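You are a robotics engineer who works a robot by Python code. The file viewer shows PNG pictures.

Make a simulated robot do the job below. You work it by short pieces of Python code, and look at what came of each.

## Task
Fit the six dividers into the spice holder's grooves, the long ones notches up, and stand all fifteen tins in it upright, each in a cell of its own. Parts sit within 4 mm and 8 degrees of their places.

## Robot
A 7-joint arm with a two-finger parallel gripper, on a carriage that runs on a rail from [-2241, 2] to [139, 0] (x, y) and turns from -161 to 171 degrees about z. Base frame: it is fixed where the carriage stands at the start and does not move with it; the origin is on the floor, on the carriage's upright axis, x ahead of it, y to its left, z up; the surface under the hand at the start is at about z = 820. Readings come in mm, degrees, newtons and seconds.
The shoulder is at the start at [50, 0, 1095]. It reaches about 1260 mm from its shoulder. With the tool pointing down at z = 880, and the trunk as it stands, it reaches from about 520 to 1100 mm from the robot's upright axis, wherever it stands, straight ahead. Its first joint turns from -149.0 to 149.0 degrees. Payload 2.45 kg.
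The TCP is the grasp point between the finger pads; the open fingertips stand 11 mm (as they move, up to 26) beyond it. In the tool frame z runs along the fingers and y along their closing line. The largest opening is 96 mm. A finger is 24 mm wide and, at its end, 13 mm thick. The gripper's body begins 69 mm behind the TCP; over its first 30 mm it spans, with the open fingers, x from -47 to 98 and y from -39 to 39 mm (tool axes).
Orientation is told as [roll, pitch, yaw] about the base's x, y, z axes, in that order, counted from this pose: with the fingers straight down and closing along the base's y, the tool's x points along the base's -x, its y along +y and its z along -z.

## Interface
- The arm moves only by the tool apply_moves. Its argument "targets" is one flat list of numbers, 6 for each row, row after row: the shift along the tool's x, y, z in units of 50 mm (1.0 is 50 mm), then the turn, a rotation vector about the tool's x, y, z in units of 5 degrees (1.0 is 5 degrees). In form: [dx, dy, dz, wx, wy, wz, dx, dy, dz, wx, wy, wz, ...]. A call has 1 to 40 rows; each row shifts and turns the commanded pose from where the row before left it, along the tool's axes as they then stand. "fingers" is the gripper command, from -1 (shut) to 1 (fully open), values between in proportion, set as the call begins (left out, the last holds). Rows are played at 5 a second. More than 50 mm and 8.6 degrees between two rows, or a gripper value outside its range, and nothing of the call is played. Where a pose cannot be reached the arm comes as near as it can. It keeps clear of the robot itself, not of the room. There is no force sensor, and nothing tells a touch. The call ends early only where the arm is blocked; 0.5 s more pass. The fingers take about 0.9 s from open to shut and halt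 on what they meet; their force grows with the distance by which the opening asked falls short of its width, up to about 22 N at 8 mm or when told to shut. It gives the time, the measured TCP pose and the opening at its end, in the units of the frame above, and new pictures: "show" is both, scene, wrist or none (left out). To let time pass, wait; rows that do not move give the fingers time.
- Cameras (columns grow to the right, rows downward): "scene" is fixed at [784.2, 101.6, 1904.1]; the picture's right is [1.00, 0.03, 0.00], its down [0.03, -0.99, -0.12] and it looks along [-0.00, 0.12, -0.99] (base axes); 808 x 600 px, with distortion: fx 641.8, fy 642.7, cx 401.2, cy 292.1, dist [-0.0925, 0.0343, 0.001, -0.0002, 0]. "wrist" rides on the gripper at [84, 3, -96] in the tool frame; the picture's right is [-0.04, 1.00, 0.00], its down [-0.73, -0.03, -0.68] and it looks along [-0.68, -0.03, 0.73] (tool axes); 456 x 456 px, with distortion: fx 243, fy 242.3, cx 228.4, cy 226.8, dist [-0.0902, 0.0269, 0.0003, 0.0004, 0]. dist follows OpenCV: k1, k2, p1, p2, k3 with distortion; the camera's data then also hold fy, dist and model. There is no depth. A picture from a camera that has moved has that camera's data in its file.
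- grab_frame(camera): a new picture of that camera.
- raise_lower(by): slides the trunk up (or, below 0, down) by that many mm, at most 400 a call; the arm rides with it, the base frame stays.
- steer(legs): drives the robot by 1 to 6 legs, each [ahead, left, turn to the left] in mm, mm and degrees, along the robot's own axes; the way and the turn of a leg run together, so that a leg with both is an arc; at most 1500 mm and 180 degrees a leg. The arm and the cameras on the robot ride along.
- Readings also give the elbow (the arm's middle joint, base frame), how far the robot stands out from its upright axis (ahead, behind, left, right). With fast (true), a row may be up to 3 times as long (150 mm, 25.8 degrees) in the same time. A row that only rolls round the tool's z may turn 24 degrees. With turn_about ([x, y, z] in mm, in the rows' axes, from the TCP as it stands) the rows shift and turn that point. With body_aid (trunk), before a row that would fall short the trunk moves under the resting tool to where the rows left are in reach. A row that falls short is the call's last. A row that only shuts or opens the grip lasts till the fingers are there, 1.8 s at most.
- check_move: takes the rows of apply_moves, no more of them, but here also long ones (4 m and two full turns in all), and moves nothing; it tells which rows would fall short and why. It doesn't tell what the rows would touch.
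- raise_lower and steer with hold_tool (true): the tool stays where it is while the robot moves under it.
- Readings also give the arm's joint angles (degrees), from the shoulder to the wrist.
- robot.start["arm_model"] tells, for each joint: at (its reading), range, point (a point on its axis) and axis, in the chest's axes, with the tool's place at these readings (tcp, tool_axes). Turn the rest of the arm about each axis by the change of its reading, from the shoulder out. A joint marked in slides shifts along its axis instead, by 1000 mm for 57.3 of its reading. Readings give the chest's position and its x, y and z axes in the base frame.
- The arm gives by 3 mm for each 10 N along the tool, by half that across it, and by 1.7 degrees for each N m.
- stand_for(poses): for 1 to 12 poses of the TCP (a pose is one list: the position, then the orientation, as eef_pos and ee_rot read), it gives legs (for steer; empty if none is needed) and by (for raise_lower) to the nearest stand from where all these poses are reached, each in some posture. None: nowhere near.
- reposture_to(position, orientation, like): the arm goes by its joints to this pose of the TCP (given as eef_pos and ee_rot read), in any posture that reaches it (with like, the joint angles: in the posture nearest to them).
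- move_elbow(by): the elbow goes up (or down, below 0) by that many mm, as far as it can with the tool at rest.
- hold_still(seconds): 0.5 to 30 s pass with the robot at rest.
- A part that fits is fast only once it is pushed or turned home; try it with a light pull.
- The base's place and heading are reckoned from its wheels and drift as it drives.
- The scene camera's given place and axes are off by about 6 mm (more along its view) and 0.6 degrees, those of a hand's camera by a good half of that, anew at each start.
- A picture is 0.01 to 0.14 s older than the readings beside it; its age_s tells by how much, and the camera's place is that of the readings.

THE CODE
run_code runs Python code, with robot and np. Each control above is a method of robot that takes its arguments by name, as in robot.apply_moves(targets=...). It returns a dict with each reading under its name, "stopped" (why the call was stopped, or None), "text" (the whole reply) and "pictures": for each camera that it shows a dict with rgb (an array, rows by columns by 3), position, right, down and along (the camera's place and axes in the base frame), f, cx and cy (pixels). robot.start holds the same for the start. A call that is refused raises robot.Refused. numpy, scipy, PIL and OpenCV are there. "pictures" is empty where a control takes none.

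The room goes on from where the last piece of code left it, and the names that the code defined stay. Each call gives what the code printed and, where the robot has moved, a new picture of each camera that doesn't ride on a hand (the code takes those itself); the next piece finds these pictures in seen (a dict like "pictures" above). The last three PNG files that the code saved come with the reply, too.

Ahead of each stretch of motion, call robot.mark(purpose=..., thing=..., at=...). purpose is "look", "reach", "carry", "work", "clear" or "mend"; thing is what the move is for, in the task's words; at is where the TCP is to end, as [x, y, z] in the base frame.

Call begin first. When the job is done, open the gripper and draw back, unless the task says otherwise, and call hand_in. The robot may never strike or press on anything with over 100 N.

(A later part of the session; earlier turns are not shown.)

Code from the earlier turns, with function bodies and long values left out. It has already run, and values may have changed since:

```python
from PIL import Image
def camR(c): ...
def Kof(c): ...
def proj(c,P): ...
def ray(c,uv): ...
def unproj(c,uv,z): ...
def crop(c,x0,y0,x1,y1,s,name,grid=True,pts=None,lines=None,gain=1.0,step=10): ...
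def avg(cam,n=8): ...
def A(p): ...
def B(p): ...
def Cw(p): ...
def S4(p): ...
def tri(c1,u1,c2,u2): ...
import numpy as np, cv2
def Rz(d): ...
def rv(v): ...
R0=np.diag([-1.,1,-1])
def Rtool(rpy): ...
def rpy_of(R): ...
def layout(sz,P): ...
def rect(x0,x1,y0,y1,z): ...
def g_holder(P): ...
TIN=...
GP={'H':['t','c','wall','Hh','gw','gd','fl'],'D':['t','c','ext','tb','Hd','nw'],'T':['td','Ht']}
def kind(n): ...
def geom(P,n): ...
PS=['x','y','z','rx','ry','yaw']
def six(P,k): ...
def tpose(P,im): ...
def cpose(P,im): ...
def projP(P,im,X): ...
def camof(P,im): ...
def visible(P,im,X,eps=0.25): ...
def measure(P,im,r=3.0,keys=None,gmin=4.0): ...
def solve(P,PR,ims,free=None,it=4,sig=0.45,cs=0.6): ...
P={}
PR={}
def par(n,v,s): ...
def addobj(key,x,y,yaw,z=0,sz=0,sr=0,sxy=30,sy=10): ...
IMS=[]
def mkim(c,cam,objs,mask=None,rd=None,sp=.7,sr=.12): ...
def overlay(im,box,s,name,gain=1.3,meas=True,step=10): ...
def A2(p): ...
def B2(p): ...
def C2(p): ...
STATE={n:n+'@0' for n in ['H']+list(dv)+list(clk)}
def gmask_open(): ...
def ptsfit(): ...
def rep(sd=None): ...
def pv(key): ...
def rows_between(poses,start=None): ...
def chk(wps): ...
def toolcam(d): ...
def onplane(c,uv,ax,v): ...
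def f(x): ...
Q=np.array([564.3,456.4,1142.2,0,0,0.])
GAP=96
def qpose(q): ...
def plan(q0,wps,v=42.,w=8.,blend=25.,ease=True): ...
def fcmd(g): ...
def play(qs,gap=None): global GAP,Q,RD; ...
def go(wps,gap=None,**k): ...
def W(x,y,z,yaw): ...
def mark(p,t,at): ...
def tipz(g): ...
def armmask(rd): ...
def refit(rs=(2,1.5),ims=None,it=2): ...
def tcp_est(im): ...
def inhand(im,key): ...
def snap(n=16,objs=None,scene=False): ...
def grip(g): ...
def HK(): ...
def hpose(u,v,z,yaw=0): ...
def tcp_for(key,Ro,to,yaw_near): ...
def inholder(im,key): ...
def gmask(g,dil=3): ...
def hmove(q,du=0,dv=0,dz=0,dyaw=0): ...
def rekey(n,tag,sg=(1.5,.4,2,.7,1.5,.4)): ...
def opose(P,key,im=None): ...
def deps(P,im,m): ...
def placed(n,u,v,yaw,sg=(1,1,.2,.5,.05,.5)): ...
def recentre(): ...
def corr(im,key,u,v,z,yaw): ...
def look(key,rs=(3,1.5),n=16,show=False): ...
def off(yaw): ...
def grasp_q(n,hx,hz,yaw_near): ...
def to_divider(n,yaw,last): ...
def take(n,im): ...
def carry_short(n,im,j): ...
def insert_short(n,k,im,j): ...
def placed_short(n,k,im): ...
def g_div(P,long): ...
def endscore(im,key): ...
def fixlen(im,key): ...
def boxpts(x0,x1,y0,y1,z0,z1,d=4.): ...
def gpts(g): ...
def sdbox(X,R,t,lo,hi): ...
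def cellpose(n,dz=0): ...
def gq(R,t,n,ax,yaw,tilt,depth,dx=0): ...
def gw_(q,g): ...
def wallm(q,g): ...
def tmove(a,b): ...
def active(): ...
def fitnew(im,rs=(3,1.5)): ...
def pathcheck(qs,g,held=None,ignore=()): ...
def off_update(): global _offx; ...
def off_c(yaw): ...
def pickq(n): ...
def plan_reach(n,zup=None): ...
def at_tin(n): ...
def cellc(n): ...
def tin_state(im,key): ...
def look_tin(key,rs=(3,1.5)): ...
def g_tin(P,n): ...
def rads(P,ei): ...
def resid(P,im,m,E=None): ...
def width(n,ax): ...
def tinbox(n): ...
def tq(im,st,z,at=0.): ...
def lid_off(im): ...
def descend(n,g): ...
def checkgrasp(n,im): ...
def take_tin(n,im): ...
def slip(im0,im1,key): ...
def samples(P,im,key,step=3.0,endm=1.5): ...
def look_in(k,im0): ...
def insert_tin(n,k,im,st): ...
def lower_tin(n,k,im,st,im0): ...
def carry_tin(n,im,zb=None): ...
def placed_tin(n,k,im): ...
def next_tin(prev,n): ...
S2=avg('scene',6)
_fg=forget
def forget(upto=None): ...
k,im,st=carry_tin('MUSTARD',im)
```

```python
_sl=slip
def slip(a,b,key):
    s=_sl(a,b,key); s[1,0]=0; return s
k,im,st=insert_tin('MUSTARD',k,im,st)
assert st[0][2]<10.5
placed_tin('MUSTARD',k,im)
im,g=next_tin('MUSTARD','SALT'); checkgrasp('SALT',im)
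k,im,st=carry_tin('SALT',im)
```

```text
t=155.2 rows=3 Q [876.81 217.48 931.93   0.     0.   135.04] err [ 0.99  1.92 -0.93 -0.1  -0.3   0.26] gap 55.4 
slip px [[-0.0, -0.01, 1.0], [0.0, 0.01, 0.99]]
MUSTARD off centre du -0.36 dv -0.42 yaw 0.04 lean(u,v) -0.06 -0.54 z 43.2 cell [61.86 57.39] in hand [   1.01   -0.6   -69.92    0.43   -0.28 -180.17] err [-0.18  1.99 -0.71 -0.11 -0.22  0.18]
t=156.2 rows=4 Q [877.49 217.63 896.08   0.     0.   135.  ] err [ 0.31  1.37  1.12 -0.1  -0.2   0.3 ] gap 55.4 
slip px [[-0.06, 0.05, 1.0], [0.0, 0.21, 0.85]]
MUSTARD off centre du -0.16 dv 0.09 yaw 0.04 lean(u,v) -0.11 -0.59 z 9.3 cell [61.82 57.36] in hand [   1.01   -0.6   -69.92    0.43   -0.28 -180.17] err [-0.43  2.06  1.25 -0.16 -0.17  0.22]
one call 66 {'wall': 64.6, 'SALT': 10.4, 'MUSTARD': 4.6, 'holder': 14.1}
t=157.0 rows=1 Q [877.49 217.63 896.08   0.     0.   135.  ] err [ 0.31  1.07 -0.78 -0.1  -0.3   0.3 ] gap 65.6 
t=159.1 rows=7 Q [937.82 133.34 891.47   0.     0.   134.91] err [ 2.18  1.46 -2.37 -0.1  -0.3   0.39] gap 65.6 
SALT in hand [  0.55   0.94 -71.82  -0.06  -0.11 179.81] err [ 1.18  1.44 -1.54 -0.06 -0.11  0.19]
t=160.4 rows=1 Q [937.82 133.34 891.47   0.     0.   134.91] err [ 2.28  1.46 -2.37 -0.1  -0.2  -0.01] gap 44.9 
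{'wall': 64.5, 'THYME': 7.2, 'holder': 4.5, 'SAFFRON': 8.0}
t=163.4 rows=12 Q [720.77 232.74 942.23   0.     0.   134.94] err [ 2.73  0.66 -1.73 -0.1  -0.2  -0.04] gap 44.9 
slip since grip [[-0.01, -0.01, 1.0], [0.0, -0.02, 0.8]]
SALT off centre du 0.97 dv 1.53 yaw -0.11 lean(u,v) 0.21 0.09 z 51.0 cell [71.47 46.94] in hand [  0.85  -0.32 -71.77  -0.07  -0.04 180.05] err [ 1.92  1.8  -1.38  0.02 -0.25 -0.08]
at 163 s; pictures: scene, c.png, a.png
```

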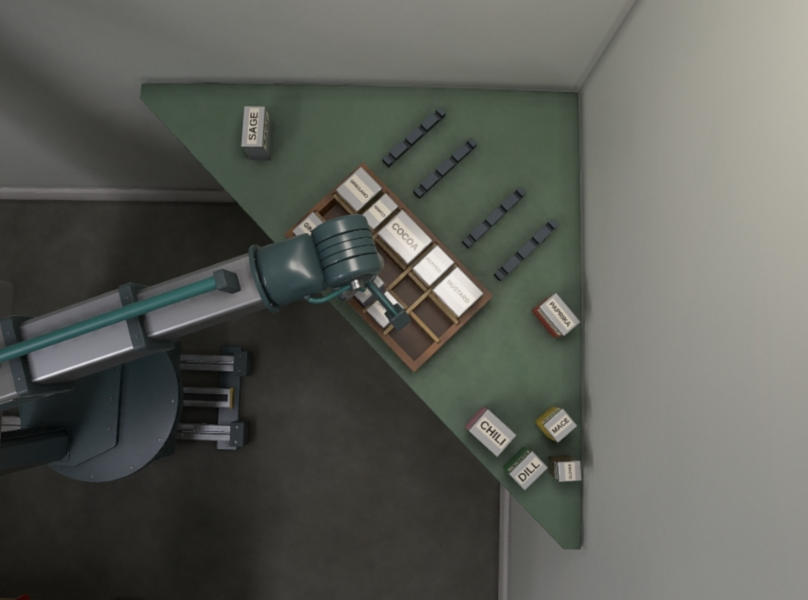

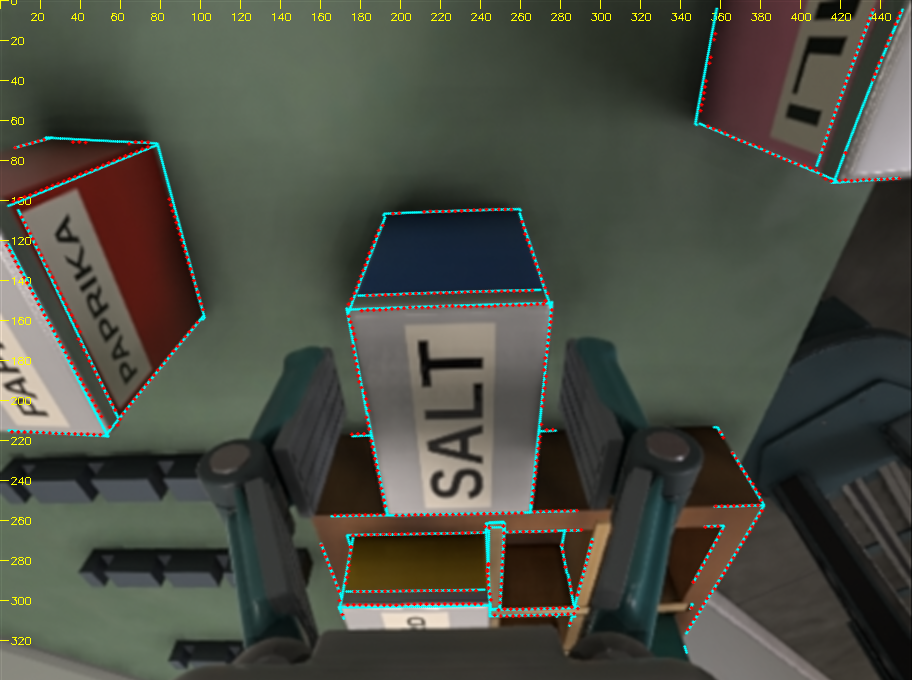

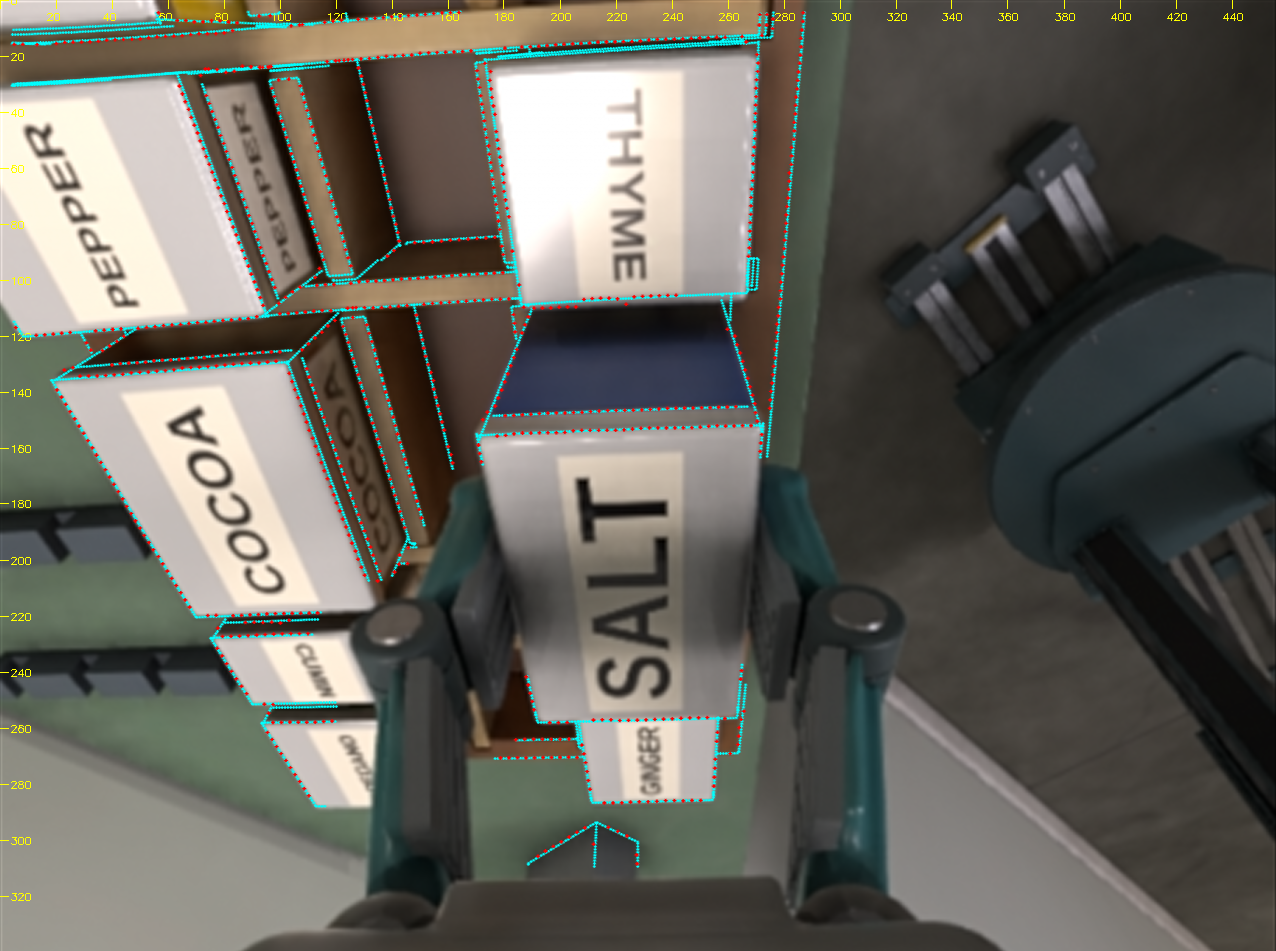

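```python
k,im,st=insert_tin('SALT',k,im,st)
assert st[0][2]<10.5
placed_tin('SALT',k,im)
im,g=next_tin('SALT','CHILI'); checkgrasp('CHILI',im)
k,im,st=carry_tin('CHILI',im)
```

```text
t=164.0 rows=1 Q [719.   232.35 941.91   0.     0.   135.05] err [ 2.4   0.95 -1.31 -0.1  -0.1  -0.15] gap 44.9 
SALT off centre du -0.02 dv 0.29 yaw -0.09 lean(u,v) 0.17 0.11 z 51.1 cell [71.6  46.88] in hand [  0.82  -0.32 -71.81  -0.09  -0.07 180.03] err [ 2.06  2.03 -0.9   0.02 -0.24 -0.15]
t=165.2 rows=3 Q [718.81 232.14 934.17   0.     0.   135.14] err [ 2.29  1.06 -2.67 -0.2  -0.2   0.16] gap 44.9 
slip px [[-0.01, -0.01, 1.0], [0.0, 0.03, 0.96]]
SALT off centre du -1.09 dv -0.73 yaw 0.27 lean(u,v) 0.22 -0.14 z 43.1 cell [71.67 46.82] in hand [  0.81  -0.31 -71.8   -0.1   -0.08 180.03] err [ 0.58  2.01 -1.19 -0.24 -0.3   0.12]
t=166.5 rows=4 Q [720.08 231.97 898.44   0.     0.   134.87] err [ 1.42  2.33  0.16 -0.1  -0.2  -0.07] gap 44.9 
slip px [[0.0, -0.01, 1.0], [0.0, 5.83, 0.49]]
SALT off centre du -0.13 dv 0.28 yaw -0.11 lean(u,v) 0.17 0.03 z 8.7 cell [71.63 46.79] in hand [  0.81  -0.31 -71.8   -0.1   -0.08 180.03] err [ 0.78  2.41  0.14 -0.07 -0.25  0.01]
one call 61 {'wall': 64.6, 'SALT': 6.9, 'CHILI': 7.9}
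t=167.3 rows=1 Q [720.08 231.97 898.44   0.     0.   134.87] err [ 1.42  2.33  0.16 -0.1  -0.1  -0.07] gap 60.3 
t=170.2 rows=12 Q [933.91   2.94 891.47   0.     0.   138.36] err [-0.41  3.46 -0.97 -0.3  -0.2   0.04] gap 60.3 
CHILI in hand [  -1.71    1.06  -72.76   -0.01   -0.2  -179.71] err [-0.07  3.24 -0.59 -0.01 -0.2   0.07]
t=171.4 rows=1 Q [933.91   2.94 891.47   0.     0.   138.36] err [-0.51  3.56 -0.97 -0.2  -0.1   0.04] gap 44.8 
{'wall': 64.7, 'holder': 4.4, 'THYME': 7.9}
t=174.1 rows=11 Q [803.63 149.27 943.26   0.     0.   134.97] err [-0.53  1.03 -1.26 -0.1  -0.3   0.13] gap 44.8 
slip since grip [[0.01, 0.03, 0.99], [0.0, -0.01, 0.96]]
CHILI off centre du -0.11 dv -0.27 yaw 0.12 lean(u,v) 0.20 0.06 z 52.5 cell [61.59 46.79] in hand [  -2.48   -0.3   -72.26   -0.09   -0.25 -179.93] err [ 0.26  1.41 -0.32 -0.04 -0.44  0.09]
at 174 s; pictures: scene, c.png, a.png
```

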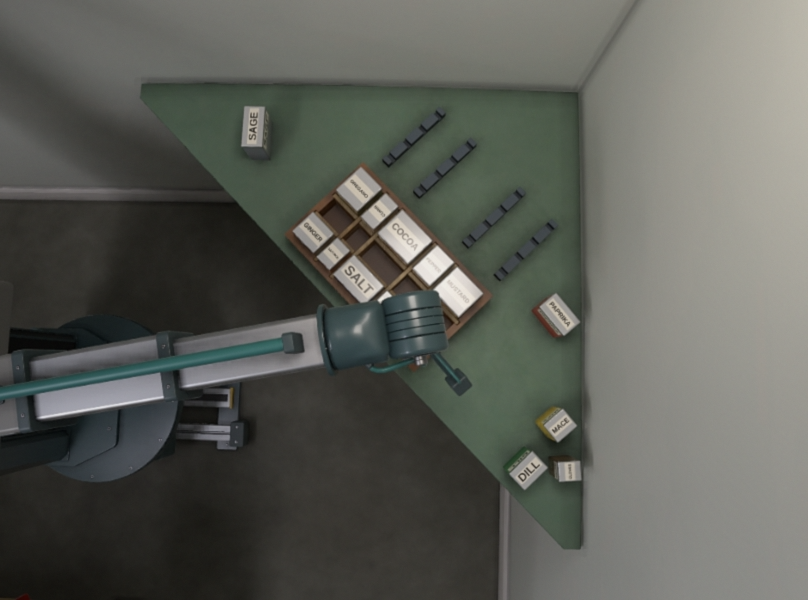

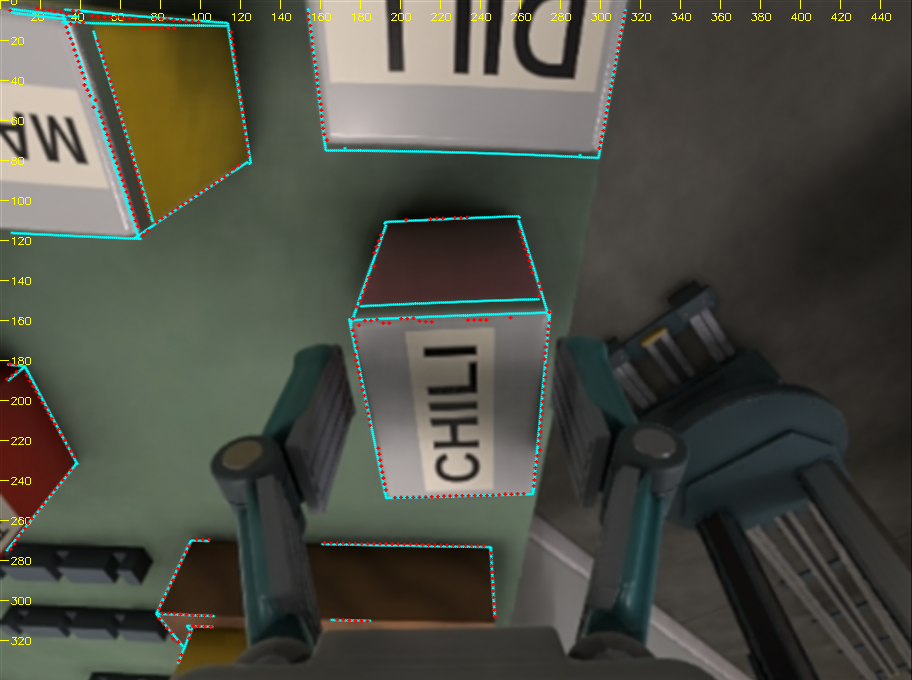

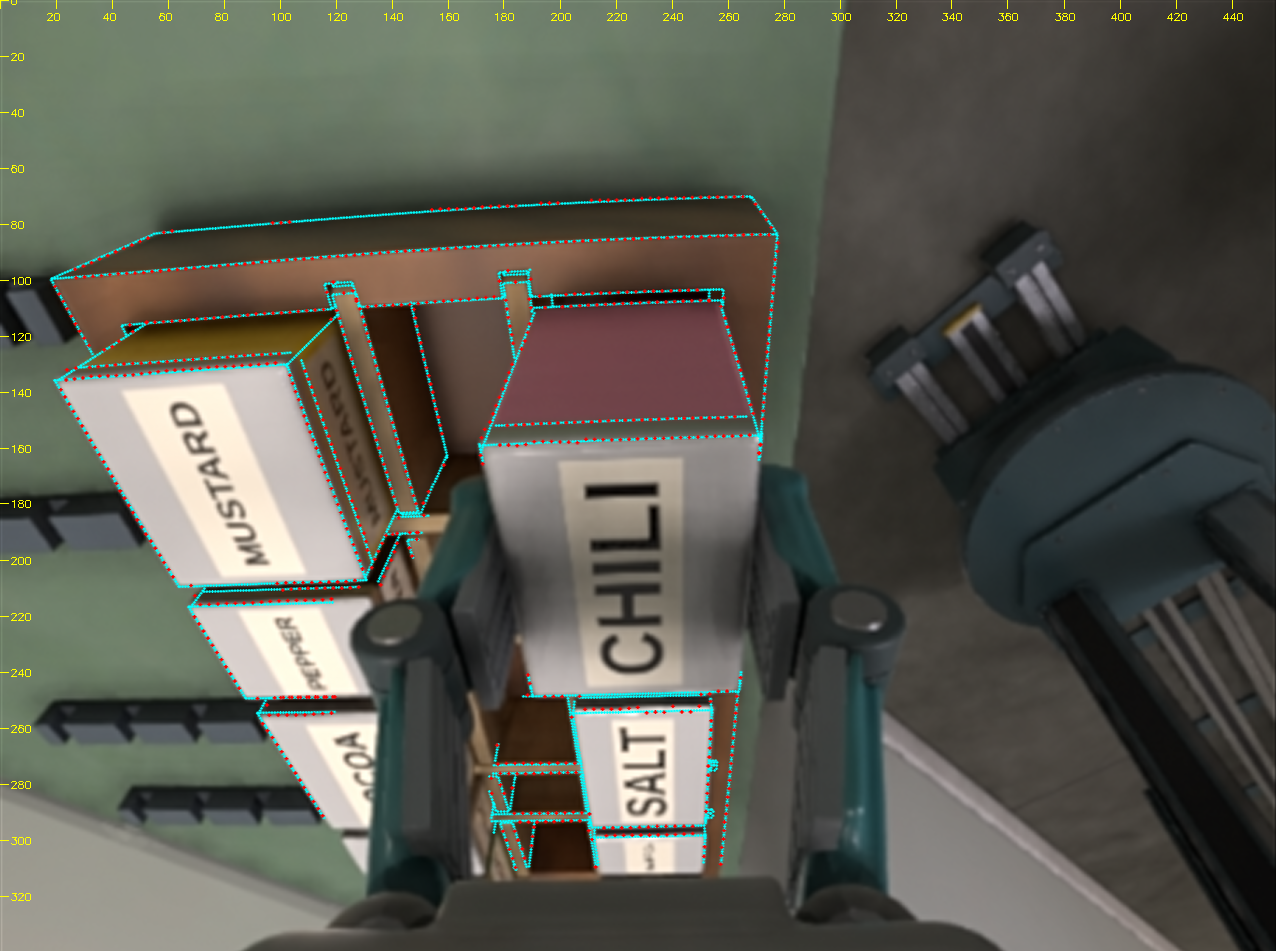

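```python
k,im,st=insert_tin('CHILI',k,im,st)
assert st[0][2]<10.5
placed_tin('CHILI',k,im)
im,g=next_tin('CHILI','DILL')
```

```text
t=175.1 rows=3 Q [803.91 149.38 934.07   0.     0.   134.85] err [ 1.39  0.22  0.33 -0.1  -0.3   0.25] gap 44.8 
slip px [[0.0, 0.02, 1.0], [0.0, -0.04, 1.0]]
CHILI off centre du -0.00 dv -0.45 yaw 0.12 lean(u,v) 0.12 0.08 z 42.9 cell [61.64 46.74] in hand [  -2.48   -0.3   -72.26   -0.09   -0.25 -179.93] err [-0.14  1.18 -0.73 -0.02 -0.37  0.21]
t=176.3 rows=4 Q [804.18 149.71 898.47   0.     0.   134.73] err [ 0.42  0.59 -0.47 -0.1  -0.2   0.37] gap 44.8 
slip px [[0.0, 0.09, 1.0], [0.0, 0.97, 0.82]]
CHILI off centre du -0.05 dv 0.12 yaw 0.13 lean(u,v) -0.05 0.14 z 9.0 cell [61.65 46.77] in hand [  -2.48   -0.3   -72.26   -0.09   -0.25 -179.93] err [-0.15  1.51  0.92  0.04 -0.19  0.34]
one call 66 {'wall': 12.1, 'CHILI': 10.2, 'DILL': 5.6, 'CLOVES': 10.3}
t=177.0 rows=1 Q [804.18 149.71 898.47   0.     0.   134.73] err [ 0.12  1.39 -2.07 -0.1  -0.2   0.37] gap 65.3 
t=179.5 rows=10 Q [983.92 -53.42 920.25   0.     0.   135.08] err [ 1.38  0.82 -0.95 -0.1  -0.2   0.02] gap 65.3 
DILL in hand [  -3.54   -4.66 -102.52   -0.37   -0.09  -89.76] err [ 1.04  0.25  0.41  0.09 -0.37  0.02]
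stands out 1067.0 323.0 model 1074.9 -1.7 wall margin at grip 11.879714211373312
at 180 s; pictures: scene, a.png, c.png
```

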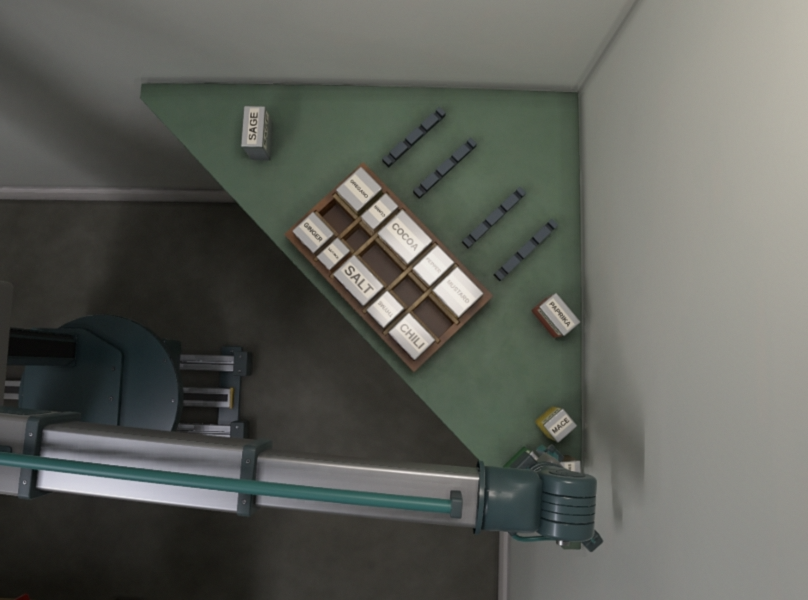

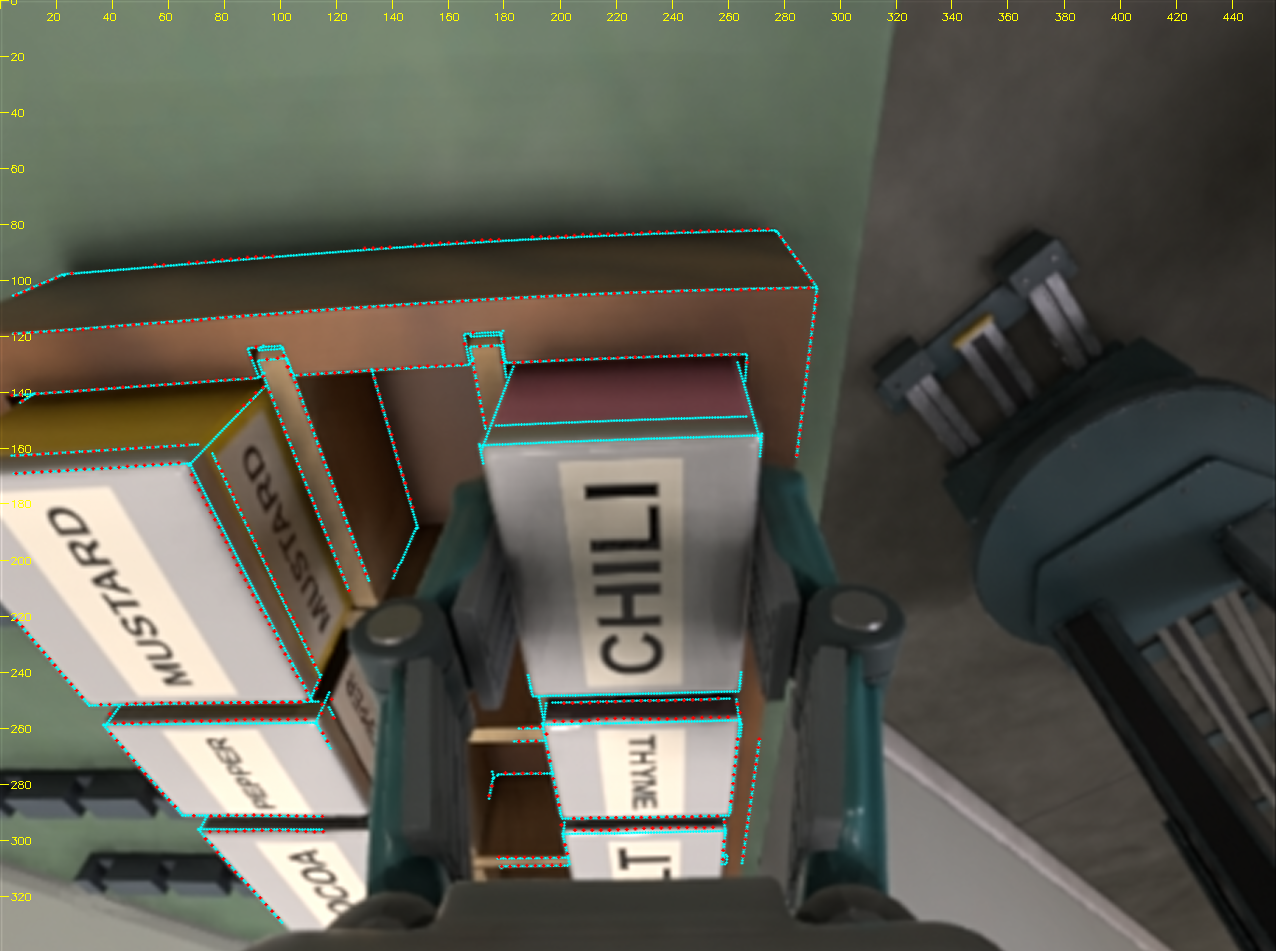

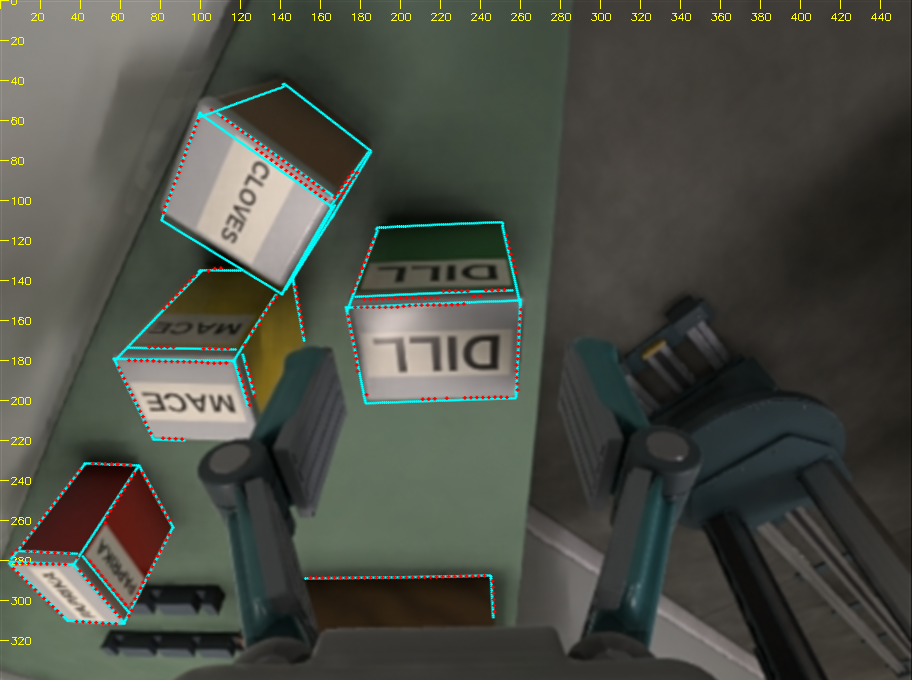

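```python
def coarse(im,key,rng=5):
    s=samples(P,im,key,2.0); n=key.split('@')[0]; E=geom(P,n)[0]; R,t=opose(P,key,im)
    X=(E[s['ei'],0]+(E[s['ei'],1]-E[s['ei'],0])*s['s'][:,None]+s['dl']*rads(P,s['ei']))@R.T+t; nm=np.c_[-s['tg'][:,1],s['tg'][:,0]]
    g=cv2.GaussianBlur(im['rgb'],(0,0),.8); best=[]
    for dx in np.arange(-rng,rng+.1,.5):
        for dy in np.arange(-rng,rng+.1,.5):
            uv=projP(P,im,X+[dx,dy,0]); f=lambda p:cv2.remap(g,p[None,:,0].astype(np.float32),p[None,:,1].astype(np.float32),cv2.INTER_LINEAR)[0]
            best.append((np.sqrt(np.linalg.norm(f(uv+nm)-f(uv-nm),axis=1)).mean(),dx,dy))
    b=max(best); print(key,'shift',b[1:],'score %.2f vs %.2f'%(b[0],best[len(best)//2][0])); P[key+'.x']+=b[1]; P[key+'.y']+=b[2]
def relock(im,keys):
    for x in IMS:
        if x is not im: x['meas']=[m for m in x['meas'] if m['key'] not in keys]
    for key in keys:
        coarse(im,key); PR[key+'.x']=(P[key+'.x'],2); PR[key+'.y']=(P[key+'.y'],2); PR[key+'.yaw']=(P[key+'.yaw'],2)
    fitnew(im,(2,1.5))
before={n:pv(n+'@0') for n in ('DILL','CLOVES','MACE','PAPRIKA')}
relock(im,['DILL@0','CLOVES@0','MACE@0'])
for n in before: print(n,before[n],pv(n+'@0'))
print(tcp_est(im)-Q,six(P,im['id']))
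g=pickq('DILL'); g=g+off_c(g[5])-lid_off(im); print(g,pathcheck(plan(Q,[g]),[GAP]))
overlay(im,(0,20,300,320),4,'a.png',step=20);
```

```text
DILL@0 shift (np.float64(0.5), np.float64(-2.0)) score 5.33 vs 4.60
CLOVES@0 shift (np.float64(1.0), np.float64(-2.0)) score 6.90 vs 4.75
MACE@0 shift (np.float64(0.5), np.float64(-1.5)) score 5.44 vs 5.17
DILL [990.17 -52.01   0.     0.     0.    45.34] [990.95 -53.37   0.     0.     0.    45.12]
CLOVES [1054.04  -50.73    0.      0.      0.    -84.95] [1054.95  -52.54    0.      0.      0.    -85.68]
MACE [1039.56   17.93    0.      0.      0.     40.72] [1039.76   16.93    0.      0.      0.     41.09]
PAPRIKA [1038.75  190.51    0.      0.      0.    -49.78] [1038.63  190.48    0.      0.      0.    -49.9 ]
[ 0.79  0.98 -0.77 -0.07 -0.39  0.02] [-0.32  0.77 -0.3   0.07  0.03  0.04]
[990.16 -54.35 890.83   0.     0.   135.12] {'wall': 11.8, 'DILL': 6.0, 'CLOVES': 10.7}
at 180 s; pictures: a.png
```

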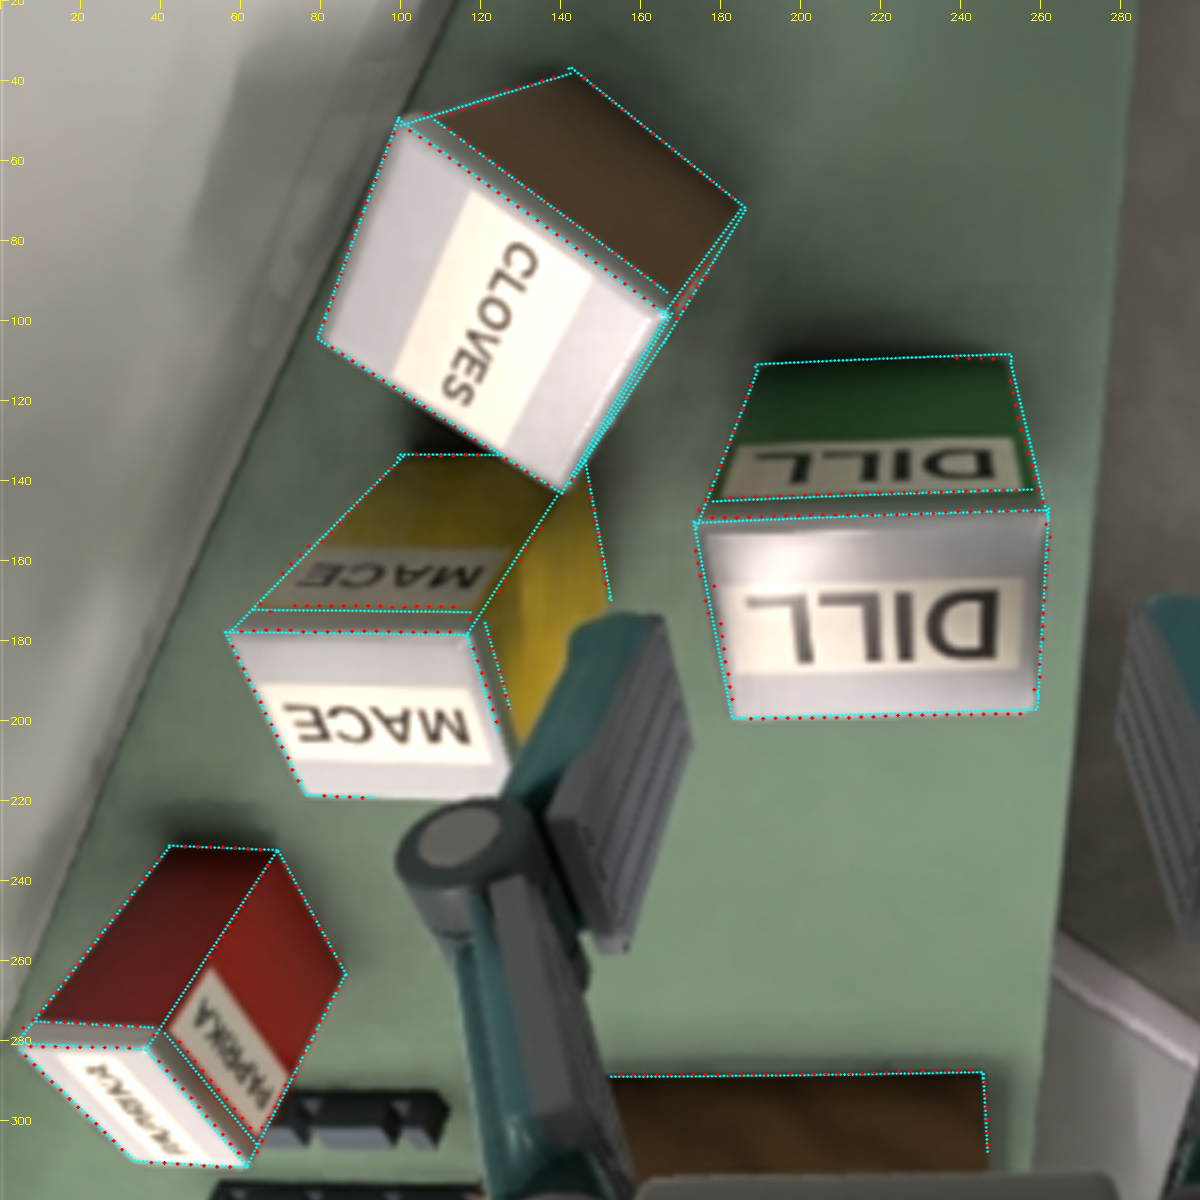

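```python
im=descend('DILL',g); checkgrasp('DILL',im)
k,im,st=carry_tin('DILL',im)
```

```text
t=180.6 rows=3 Q [990.16 -54.35 890.83   0.     0.   135.12] err [ 1.34  2.25 -0.13 -0.1  -0.2  -0.02] gap 65.3 
DILL in hand [ -0.6    1.21 -71.45  -0.27   0.09 -89.69] err [ 1.29  1.84 -1.25 -0.09 -0.27 -0.03]
t=181.9 rows=1 Q [990.16 -54.35 890.83   0.     0.   135.12] err [ 1.34  2.25 -0.13  0.   -0.2  -0.02] gap 50.2 
{'wall': 12.0, 'CLOVES': 11.4, 'holder': 4.3, 'SAFFRON': 10.7, 'CUMIN': 11.0, 'GINGER': 7.4, 'OREGANO': 7.9}
t=186.2 rows=19 Q [679.18 342.69 941.59   0.     0.    44.99] err [-1.88  3.11 -3.09 -0.1   0.    0.31] gap 50.2 
slip since grip [[-0.02, 0.04, 0.99], [0.0, 0.07, 1.0]]
DILL off centre du -1.03 dv 0.98 yaw 0.39 lean(u,v) -0.00 -0.69 z 49.5 cell [52.09 36.39] in hand [  0.18  -0.38 -71.14   0.58  -0.01 -89.94] err [-0.62  2.29 -2.86 -0.   -0.11  0.35]
at 186 s; pictures: scene, c.png, a.png
```

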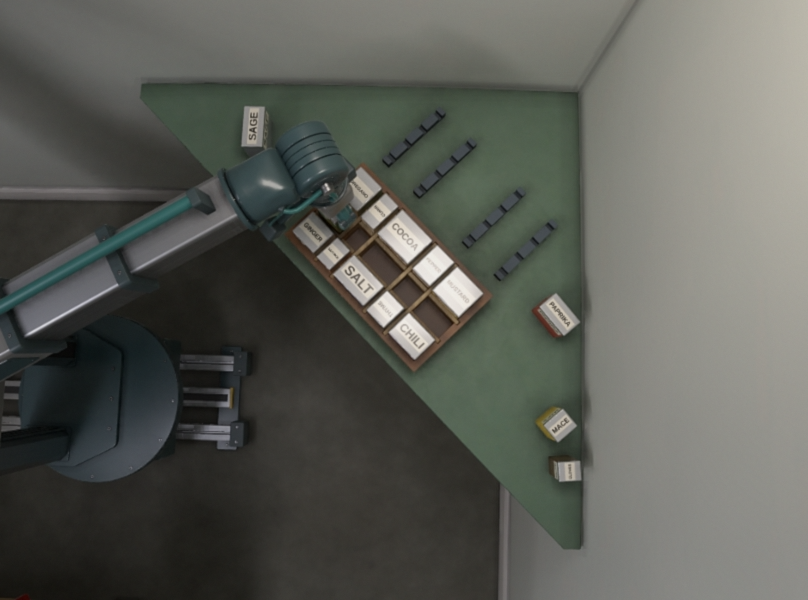

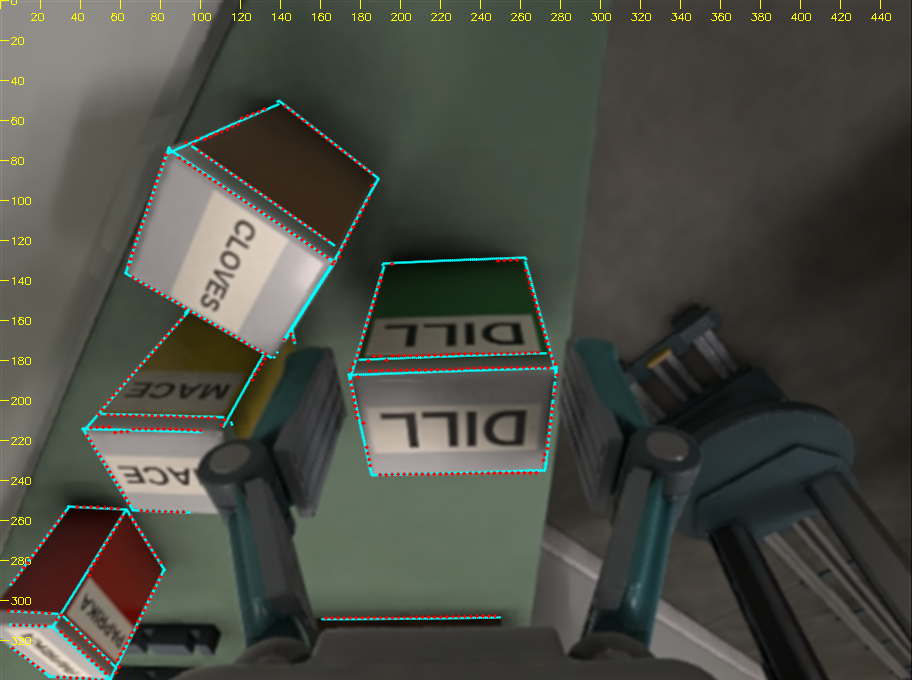

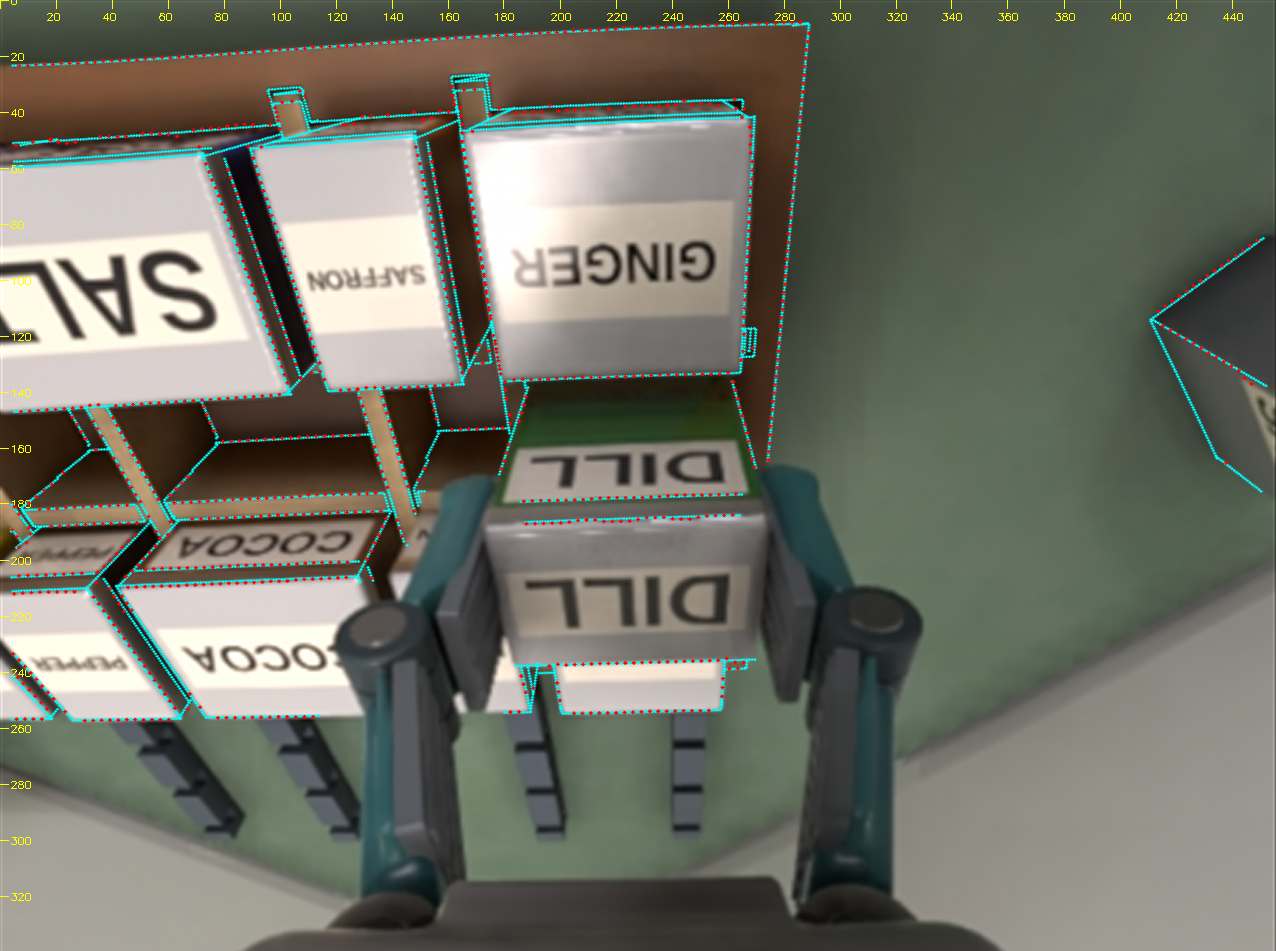

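```python
imP,imC=IMS[-3],IMS[-2]
print(_sl(imP,imC,'DILL@0'),PR[k+'.rx'],PR[k+'.ry'],tcp_est(imP)-tcp_est(imC))
def upright_prior(k,imC):
    Rt,_=tpose(P,imC); z=(Rt@R0).T@[0,0,1]; pit=np.degrees(np.arctan2(z[0],z[2])); yaw=round(P[k+'.yaw']/90)*90; e=Rz(yaw).T@[0,pit,0]
    ax='rx' if yaw%180 else 'ry'; PR[k+'.'+ax]=(e[0 if ax=='rx' else 1],.04); PR[k+'.x']=(P[k+'.x'],3); PR[k+'.z']=(P[k+'.z'],2); print('upright pitch',round(pit,2))
upright_prior(k,imC); fitnew(im,(2,1.5)); st=tin_state(im,k)
Image.fromarray(np.hstack([overlay(x,(160,115,290,250),6,None,gain=1.6) for x in (imC,im)])).save('a.png')
```

```text
[[-2.42  0.51  0.94]
 [-2.88  0.55  0.96]] (-0.26678062929123275, 0.3) (1.633560218680124e-17, 0.3) [ 0.05  0.02 -0.11 -0.11  0.04  0.03]
upright pitch 0.3
DILL off centre du -1.20 dv -0.23 yaw 0.36 lean(u,v) -0.01 0.15 z 49.8 cell [52.08 36.43] in hand [ -1.07  -0.2  -70.79  -0.28  -0.02 -89.96] err [-0.58  2.32 -2.86  0.01 -0.13  0.34]
at 186 s; pictures: a.png
```

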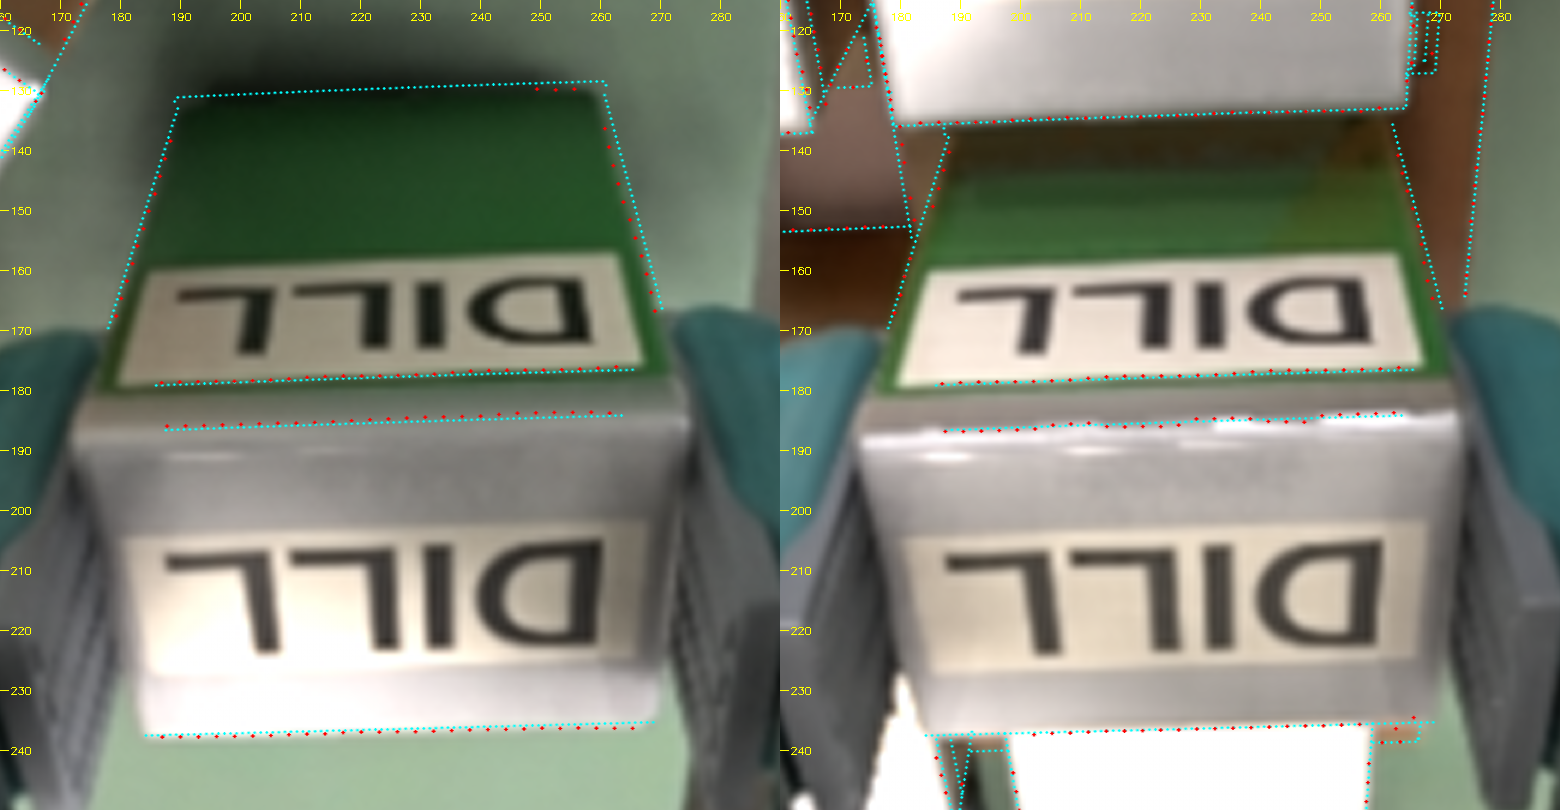

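```python
_gt=g_tin
def g_tin(P,n):
    E,T,Bx=_gt(P,n); E[[12,14],:,2]-=P['lab']; return E,T,Bx
par('lab',1.2,.4); GP['T'].append('lab')
for r in (2,1.5):
    for x in IMS[-4:]: measure(P,x,r)
    sd=solve(P,PR,active(),it=2)
print(P['lab'],sd['lab']); PR['lab']=(P['lab'],0); st=tin_state(im,k); print(inhand(imP,'DILL@0'))
Image.fromarray(np.hstack([overlay(x,(160,115,290,250),6,None,gain=1.6) for x in (imC,im)])).save('a.png')
```

```text
1.653483008302485 0.08713977938267323
DILL off centre du -0.91 dv 1.23 yaw 0.35 lean(u,v) -0.03 0.08 z 48.7 cell [52.04 36.46] in hand [  0.39  -0.5  -71.97  -0.3   -0.03 -89.97] err [-0.68  2.26 -2.84  0.01 -0.22  0.34]
[ -0.22   1.07 -71.48  -0.36   0.05 -90.49]
at 186 s; pictures: a.png
```

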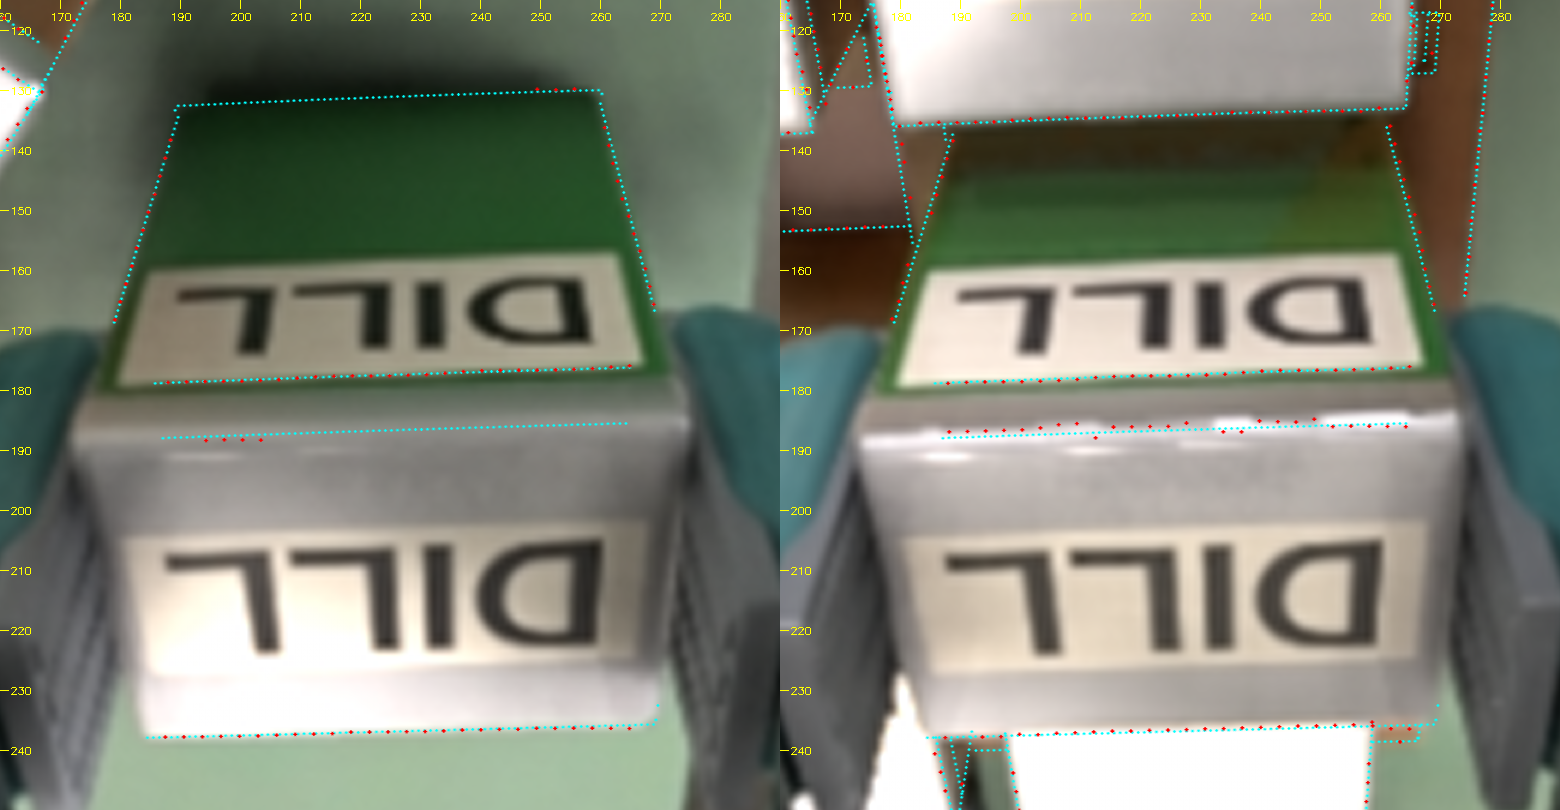

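```python
PR[k+'.z']=(-71.55,.08); fitnew(im,(1.5,)); st=tin_state(im,k)
def insert_tin(n,k,im,st):
    h,c,dy,ln=st
    if np.abs(h[:2]-c).max()>1.5 or abs(dy)>.8:
        go([tq(im,st,P['Hh']+2.8)],v=10); im,st=look_tin(k)
    assert np.abs(st[3]).max()<1.2,'lean'
    im0=im; q1=tq(im,st,P['Hh']+2.0); q2=tq(im,st,P['Hh']-.6); q3=tq(im,st,P['Hh']-4.5)
    play(([q1] if st[0][2]<P['Hh']+2.5 else [])+[q1,q2,q3]); im,st,sl=look_in(k,im0)
    globals().update(LAST=(k,im,st,im0))
    if st[0][2]>P['Hh']-2.4 or sl>.7: raise RuntimeError('caught on the rim?')
    return lower_tin(n,k,im,st,im0)
k,im,st=insert_tin('DILL',k,im,st)
```

```text
DILL off centre du -0.97 dv 0.97 yaw 0.35 lean(u,v) -0.00 0.09 z 49.1 cell [52.04 36.47] in hand [  0.14  -0.45 -71.59  -0.31  -0.   -89.97] err [-0.68  2.28 -2.83  0.   -0.21  0.34]
t=187.4 rows=4 Q [679.18 341.32 935.89   0.     0.    44.65] err [-0.48  1.58 -1.09 -0.1  -0.1   0.15] gap 50.2 
slip px [[-0.01, -0.0, 1.0], [0.0, 0.02, 1.0]]
DILL off centre du 0.44 dv -0.23 yaw -0.15 lean(u,v) 0.04 0.13 z 45.1 cell [52.1  36.48] in hand [  0.14  -0.44 -71.59  -0.31   0.   -89.97] err [-0.47  1.77 -1.04  0.03 -0.18  0.19]
t=188.9 rows=5 Q [679.   341.78 898.09   0.     0.    44.79] err [ 0.3   1.02  0.51  0.   -0.2   0.01] gap 50.2 
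slip px [[-0.01, -0.0, 1.0], [0.0, -7.15, 0.34]]
DILL off centre du 0.87 dv 0.50 yaw -0.14 lean(u,v) 0.05 0.10 z 8.5 cell [52.1  36.48] in hand [  0.14  -0.44 -71.59  -0.31   0.   -89.97] err [ 0.55  1.51  0.09  0.05 -0.2   0.05]
at 189 s; pictures: scene, a.png
```

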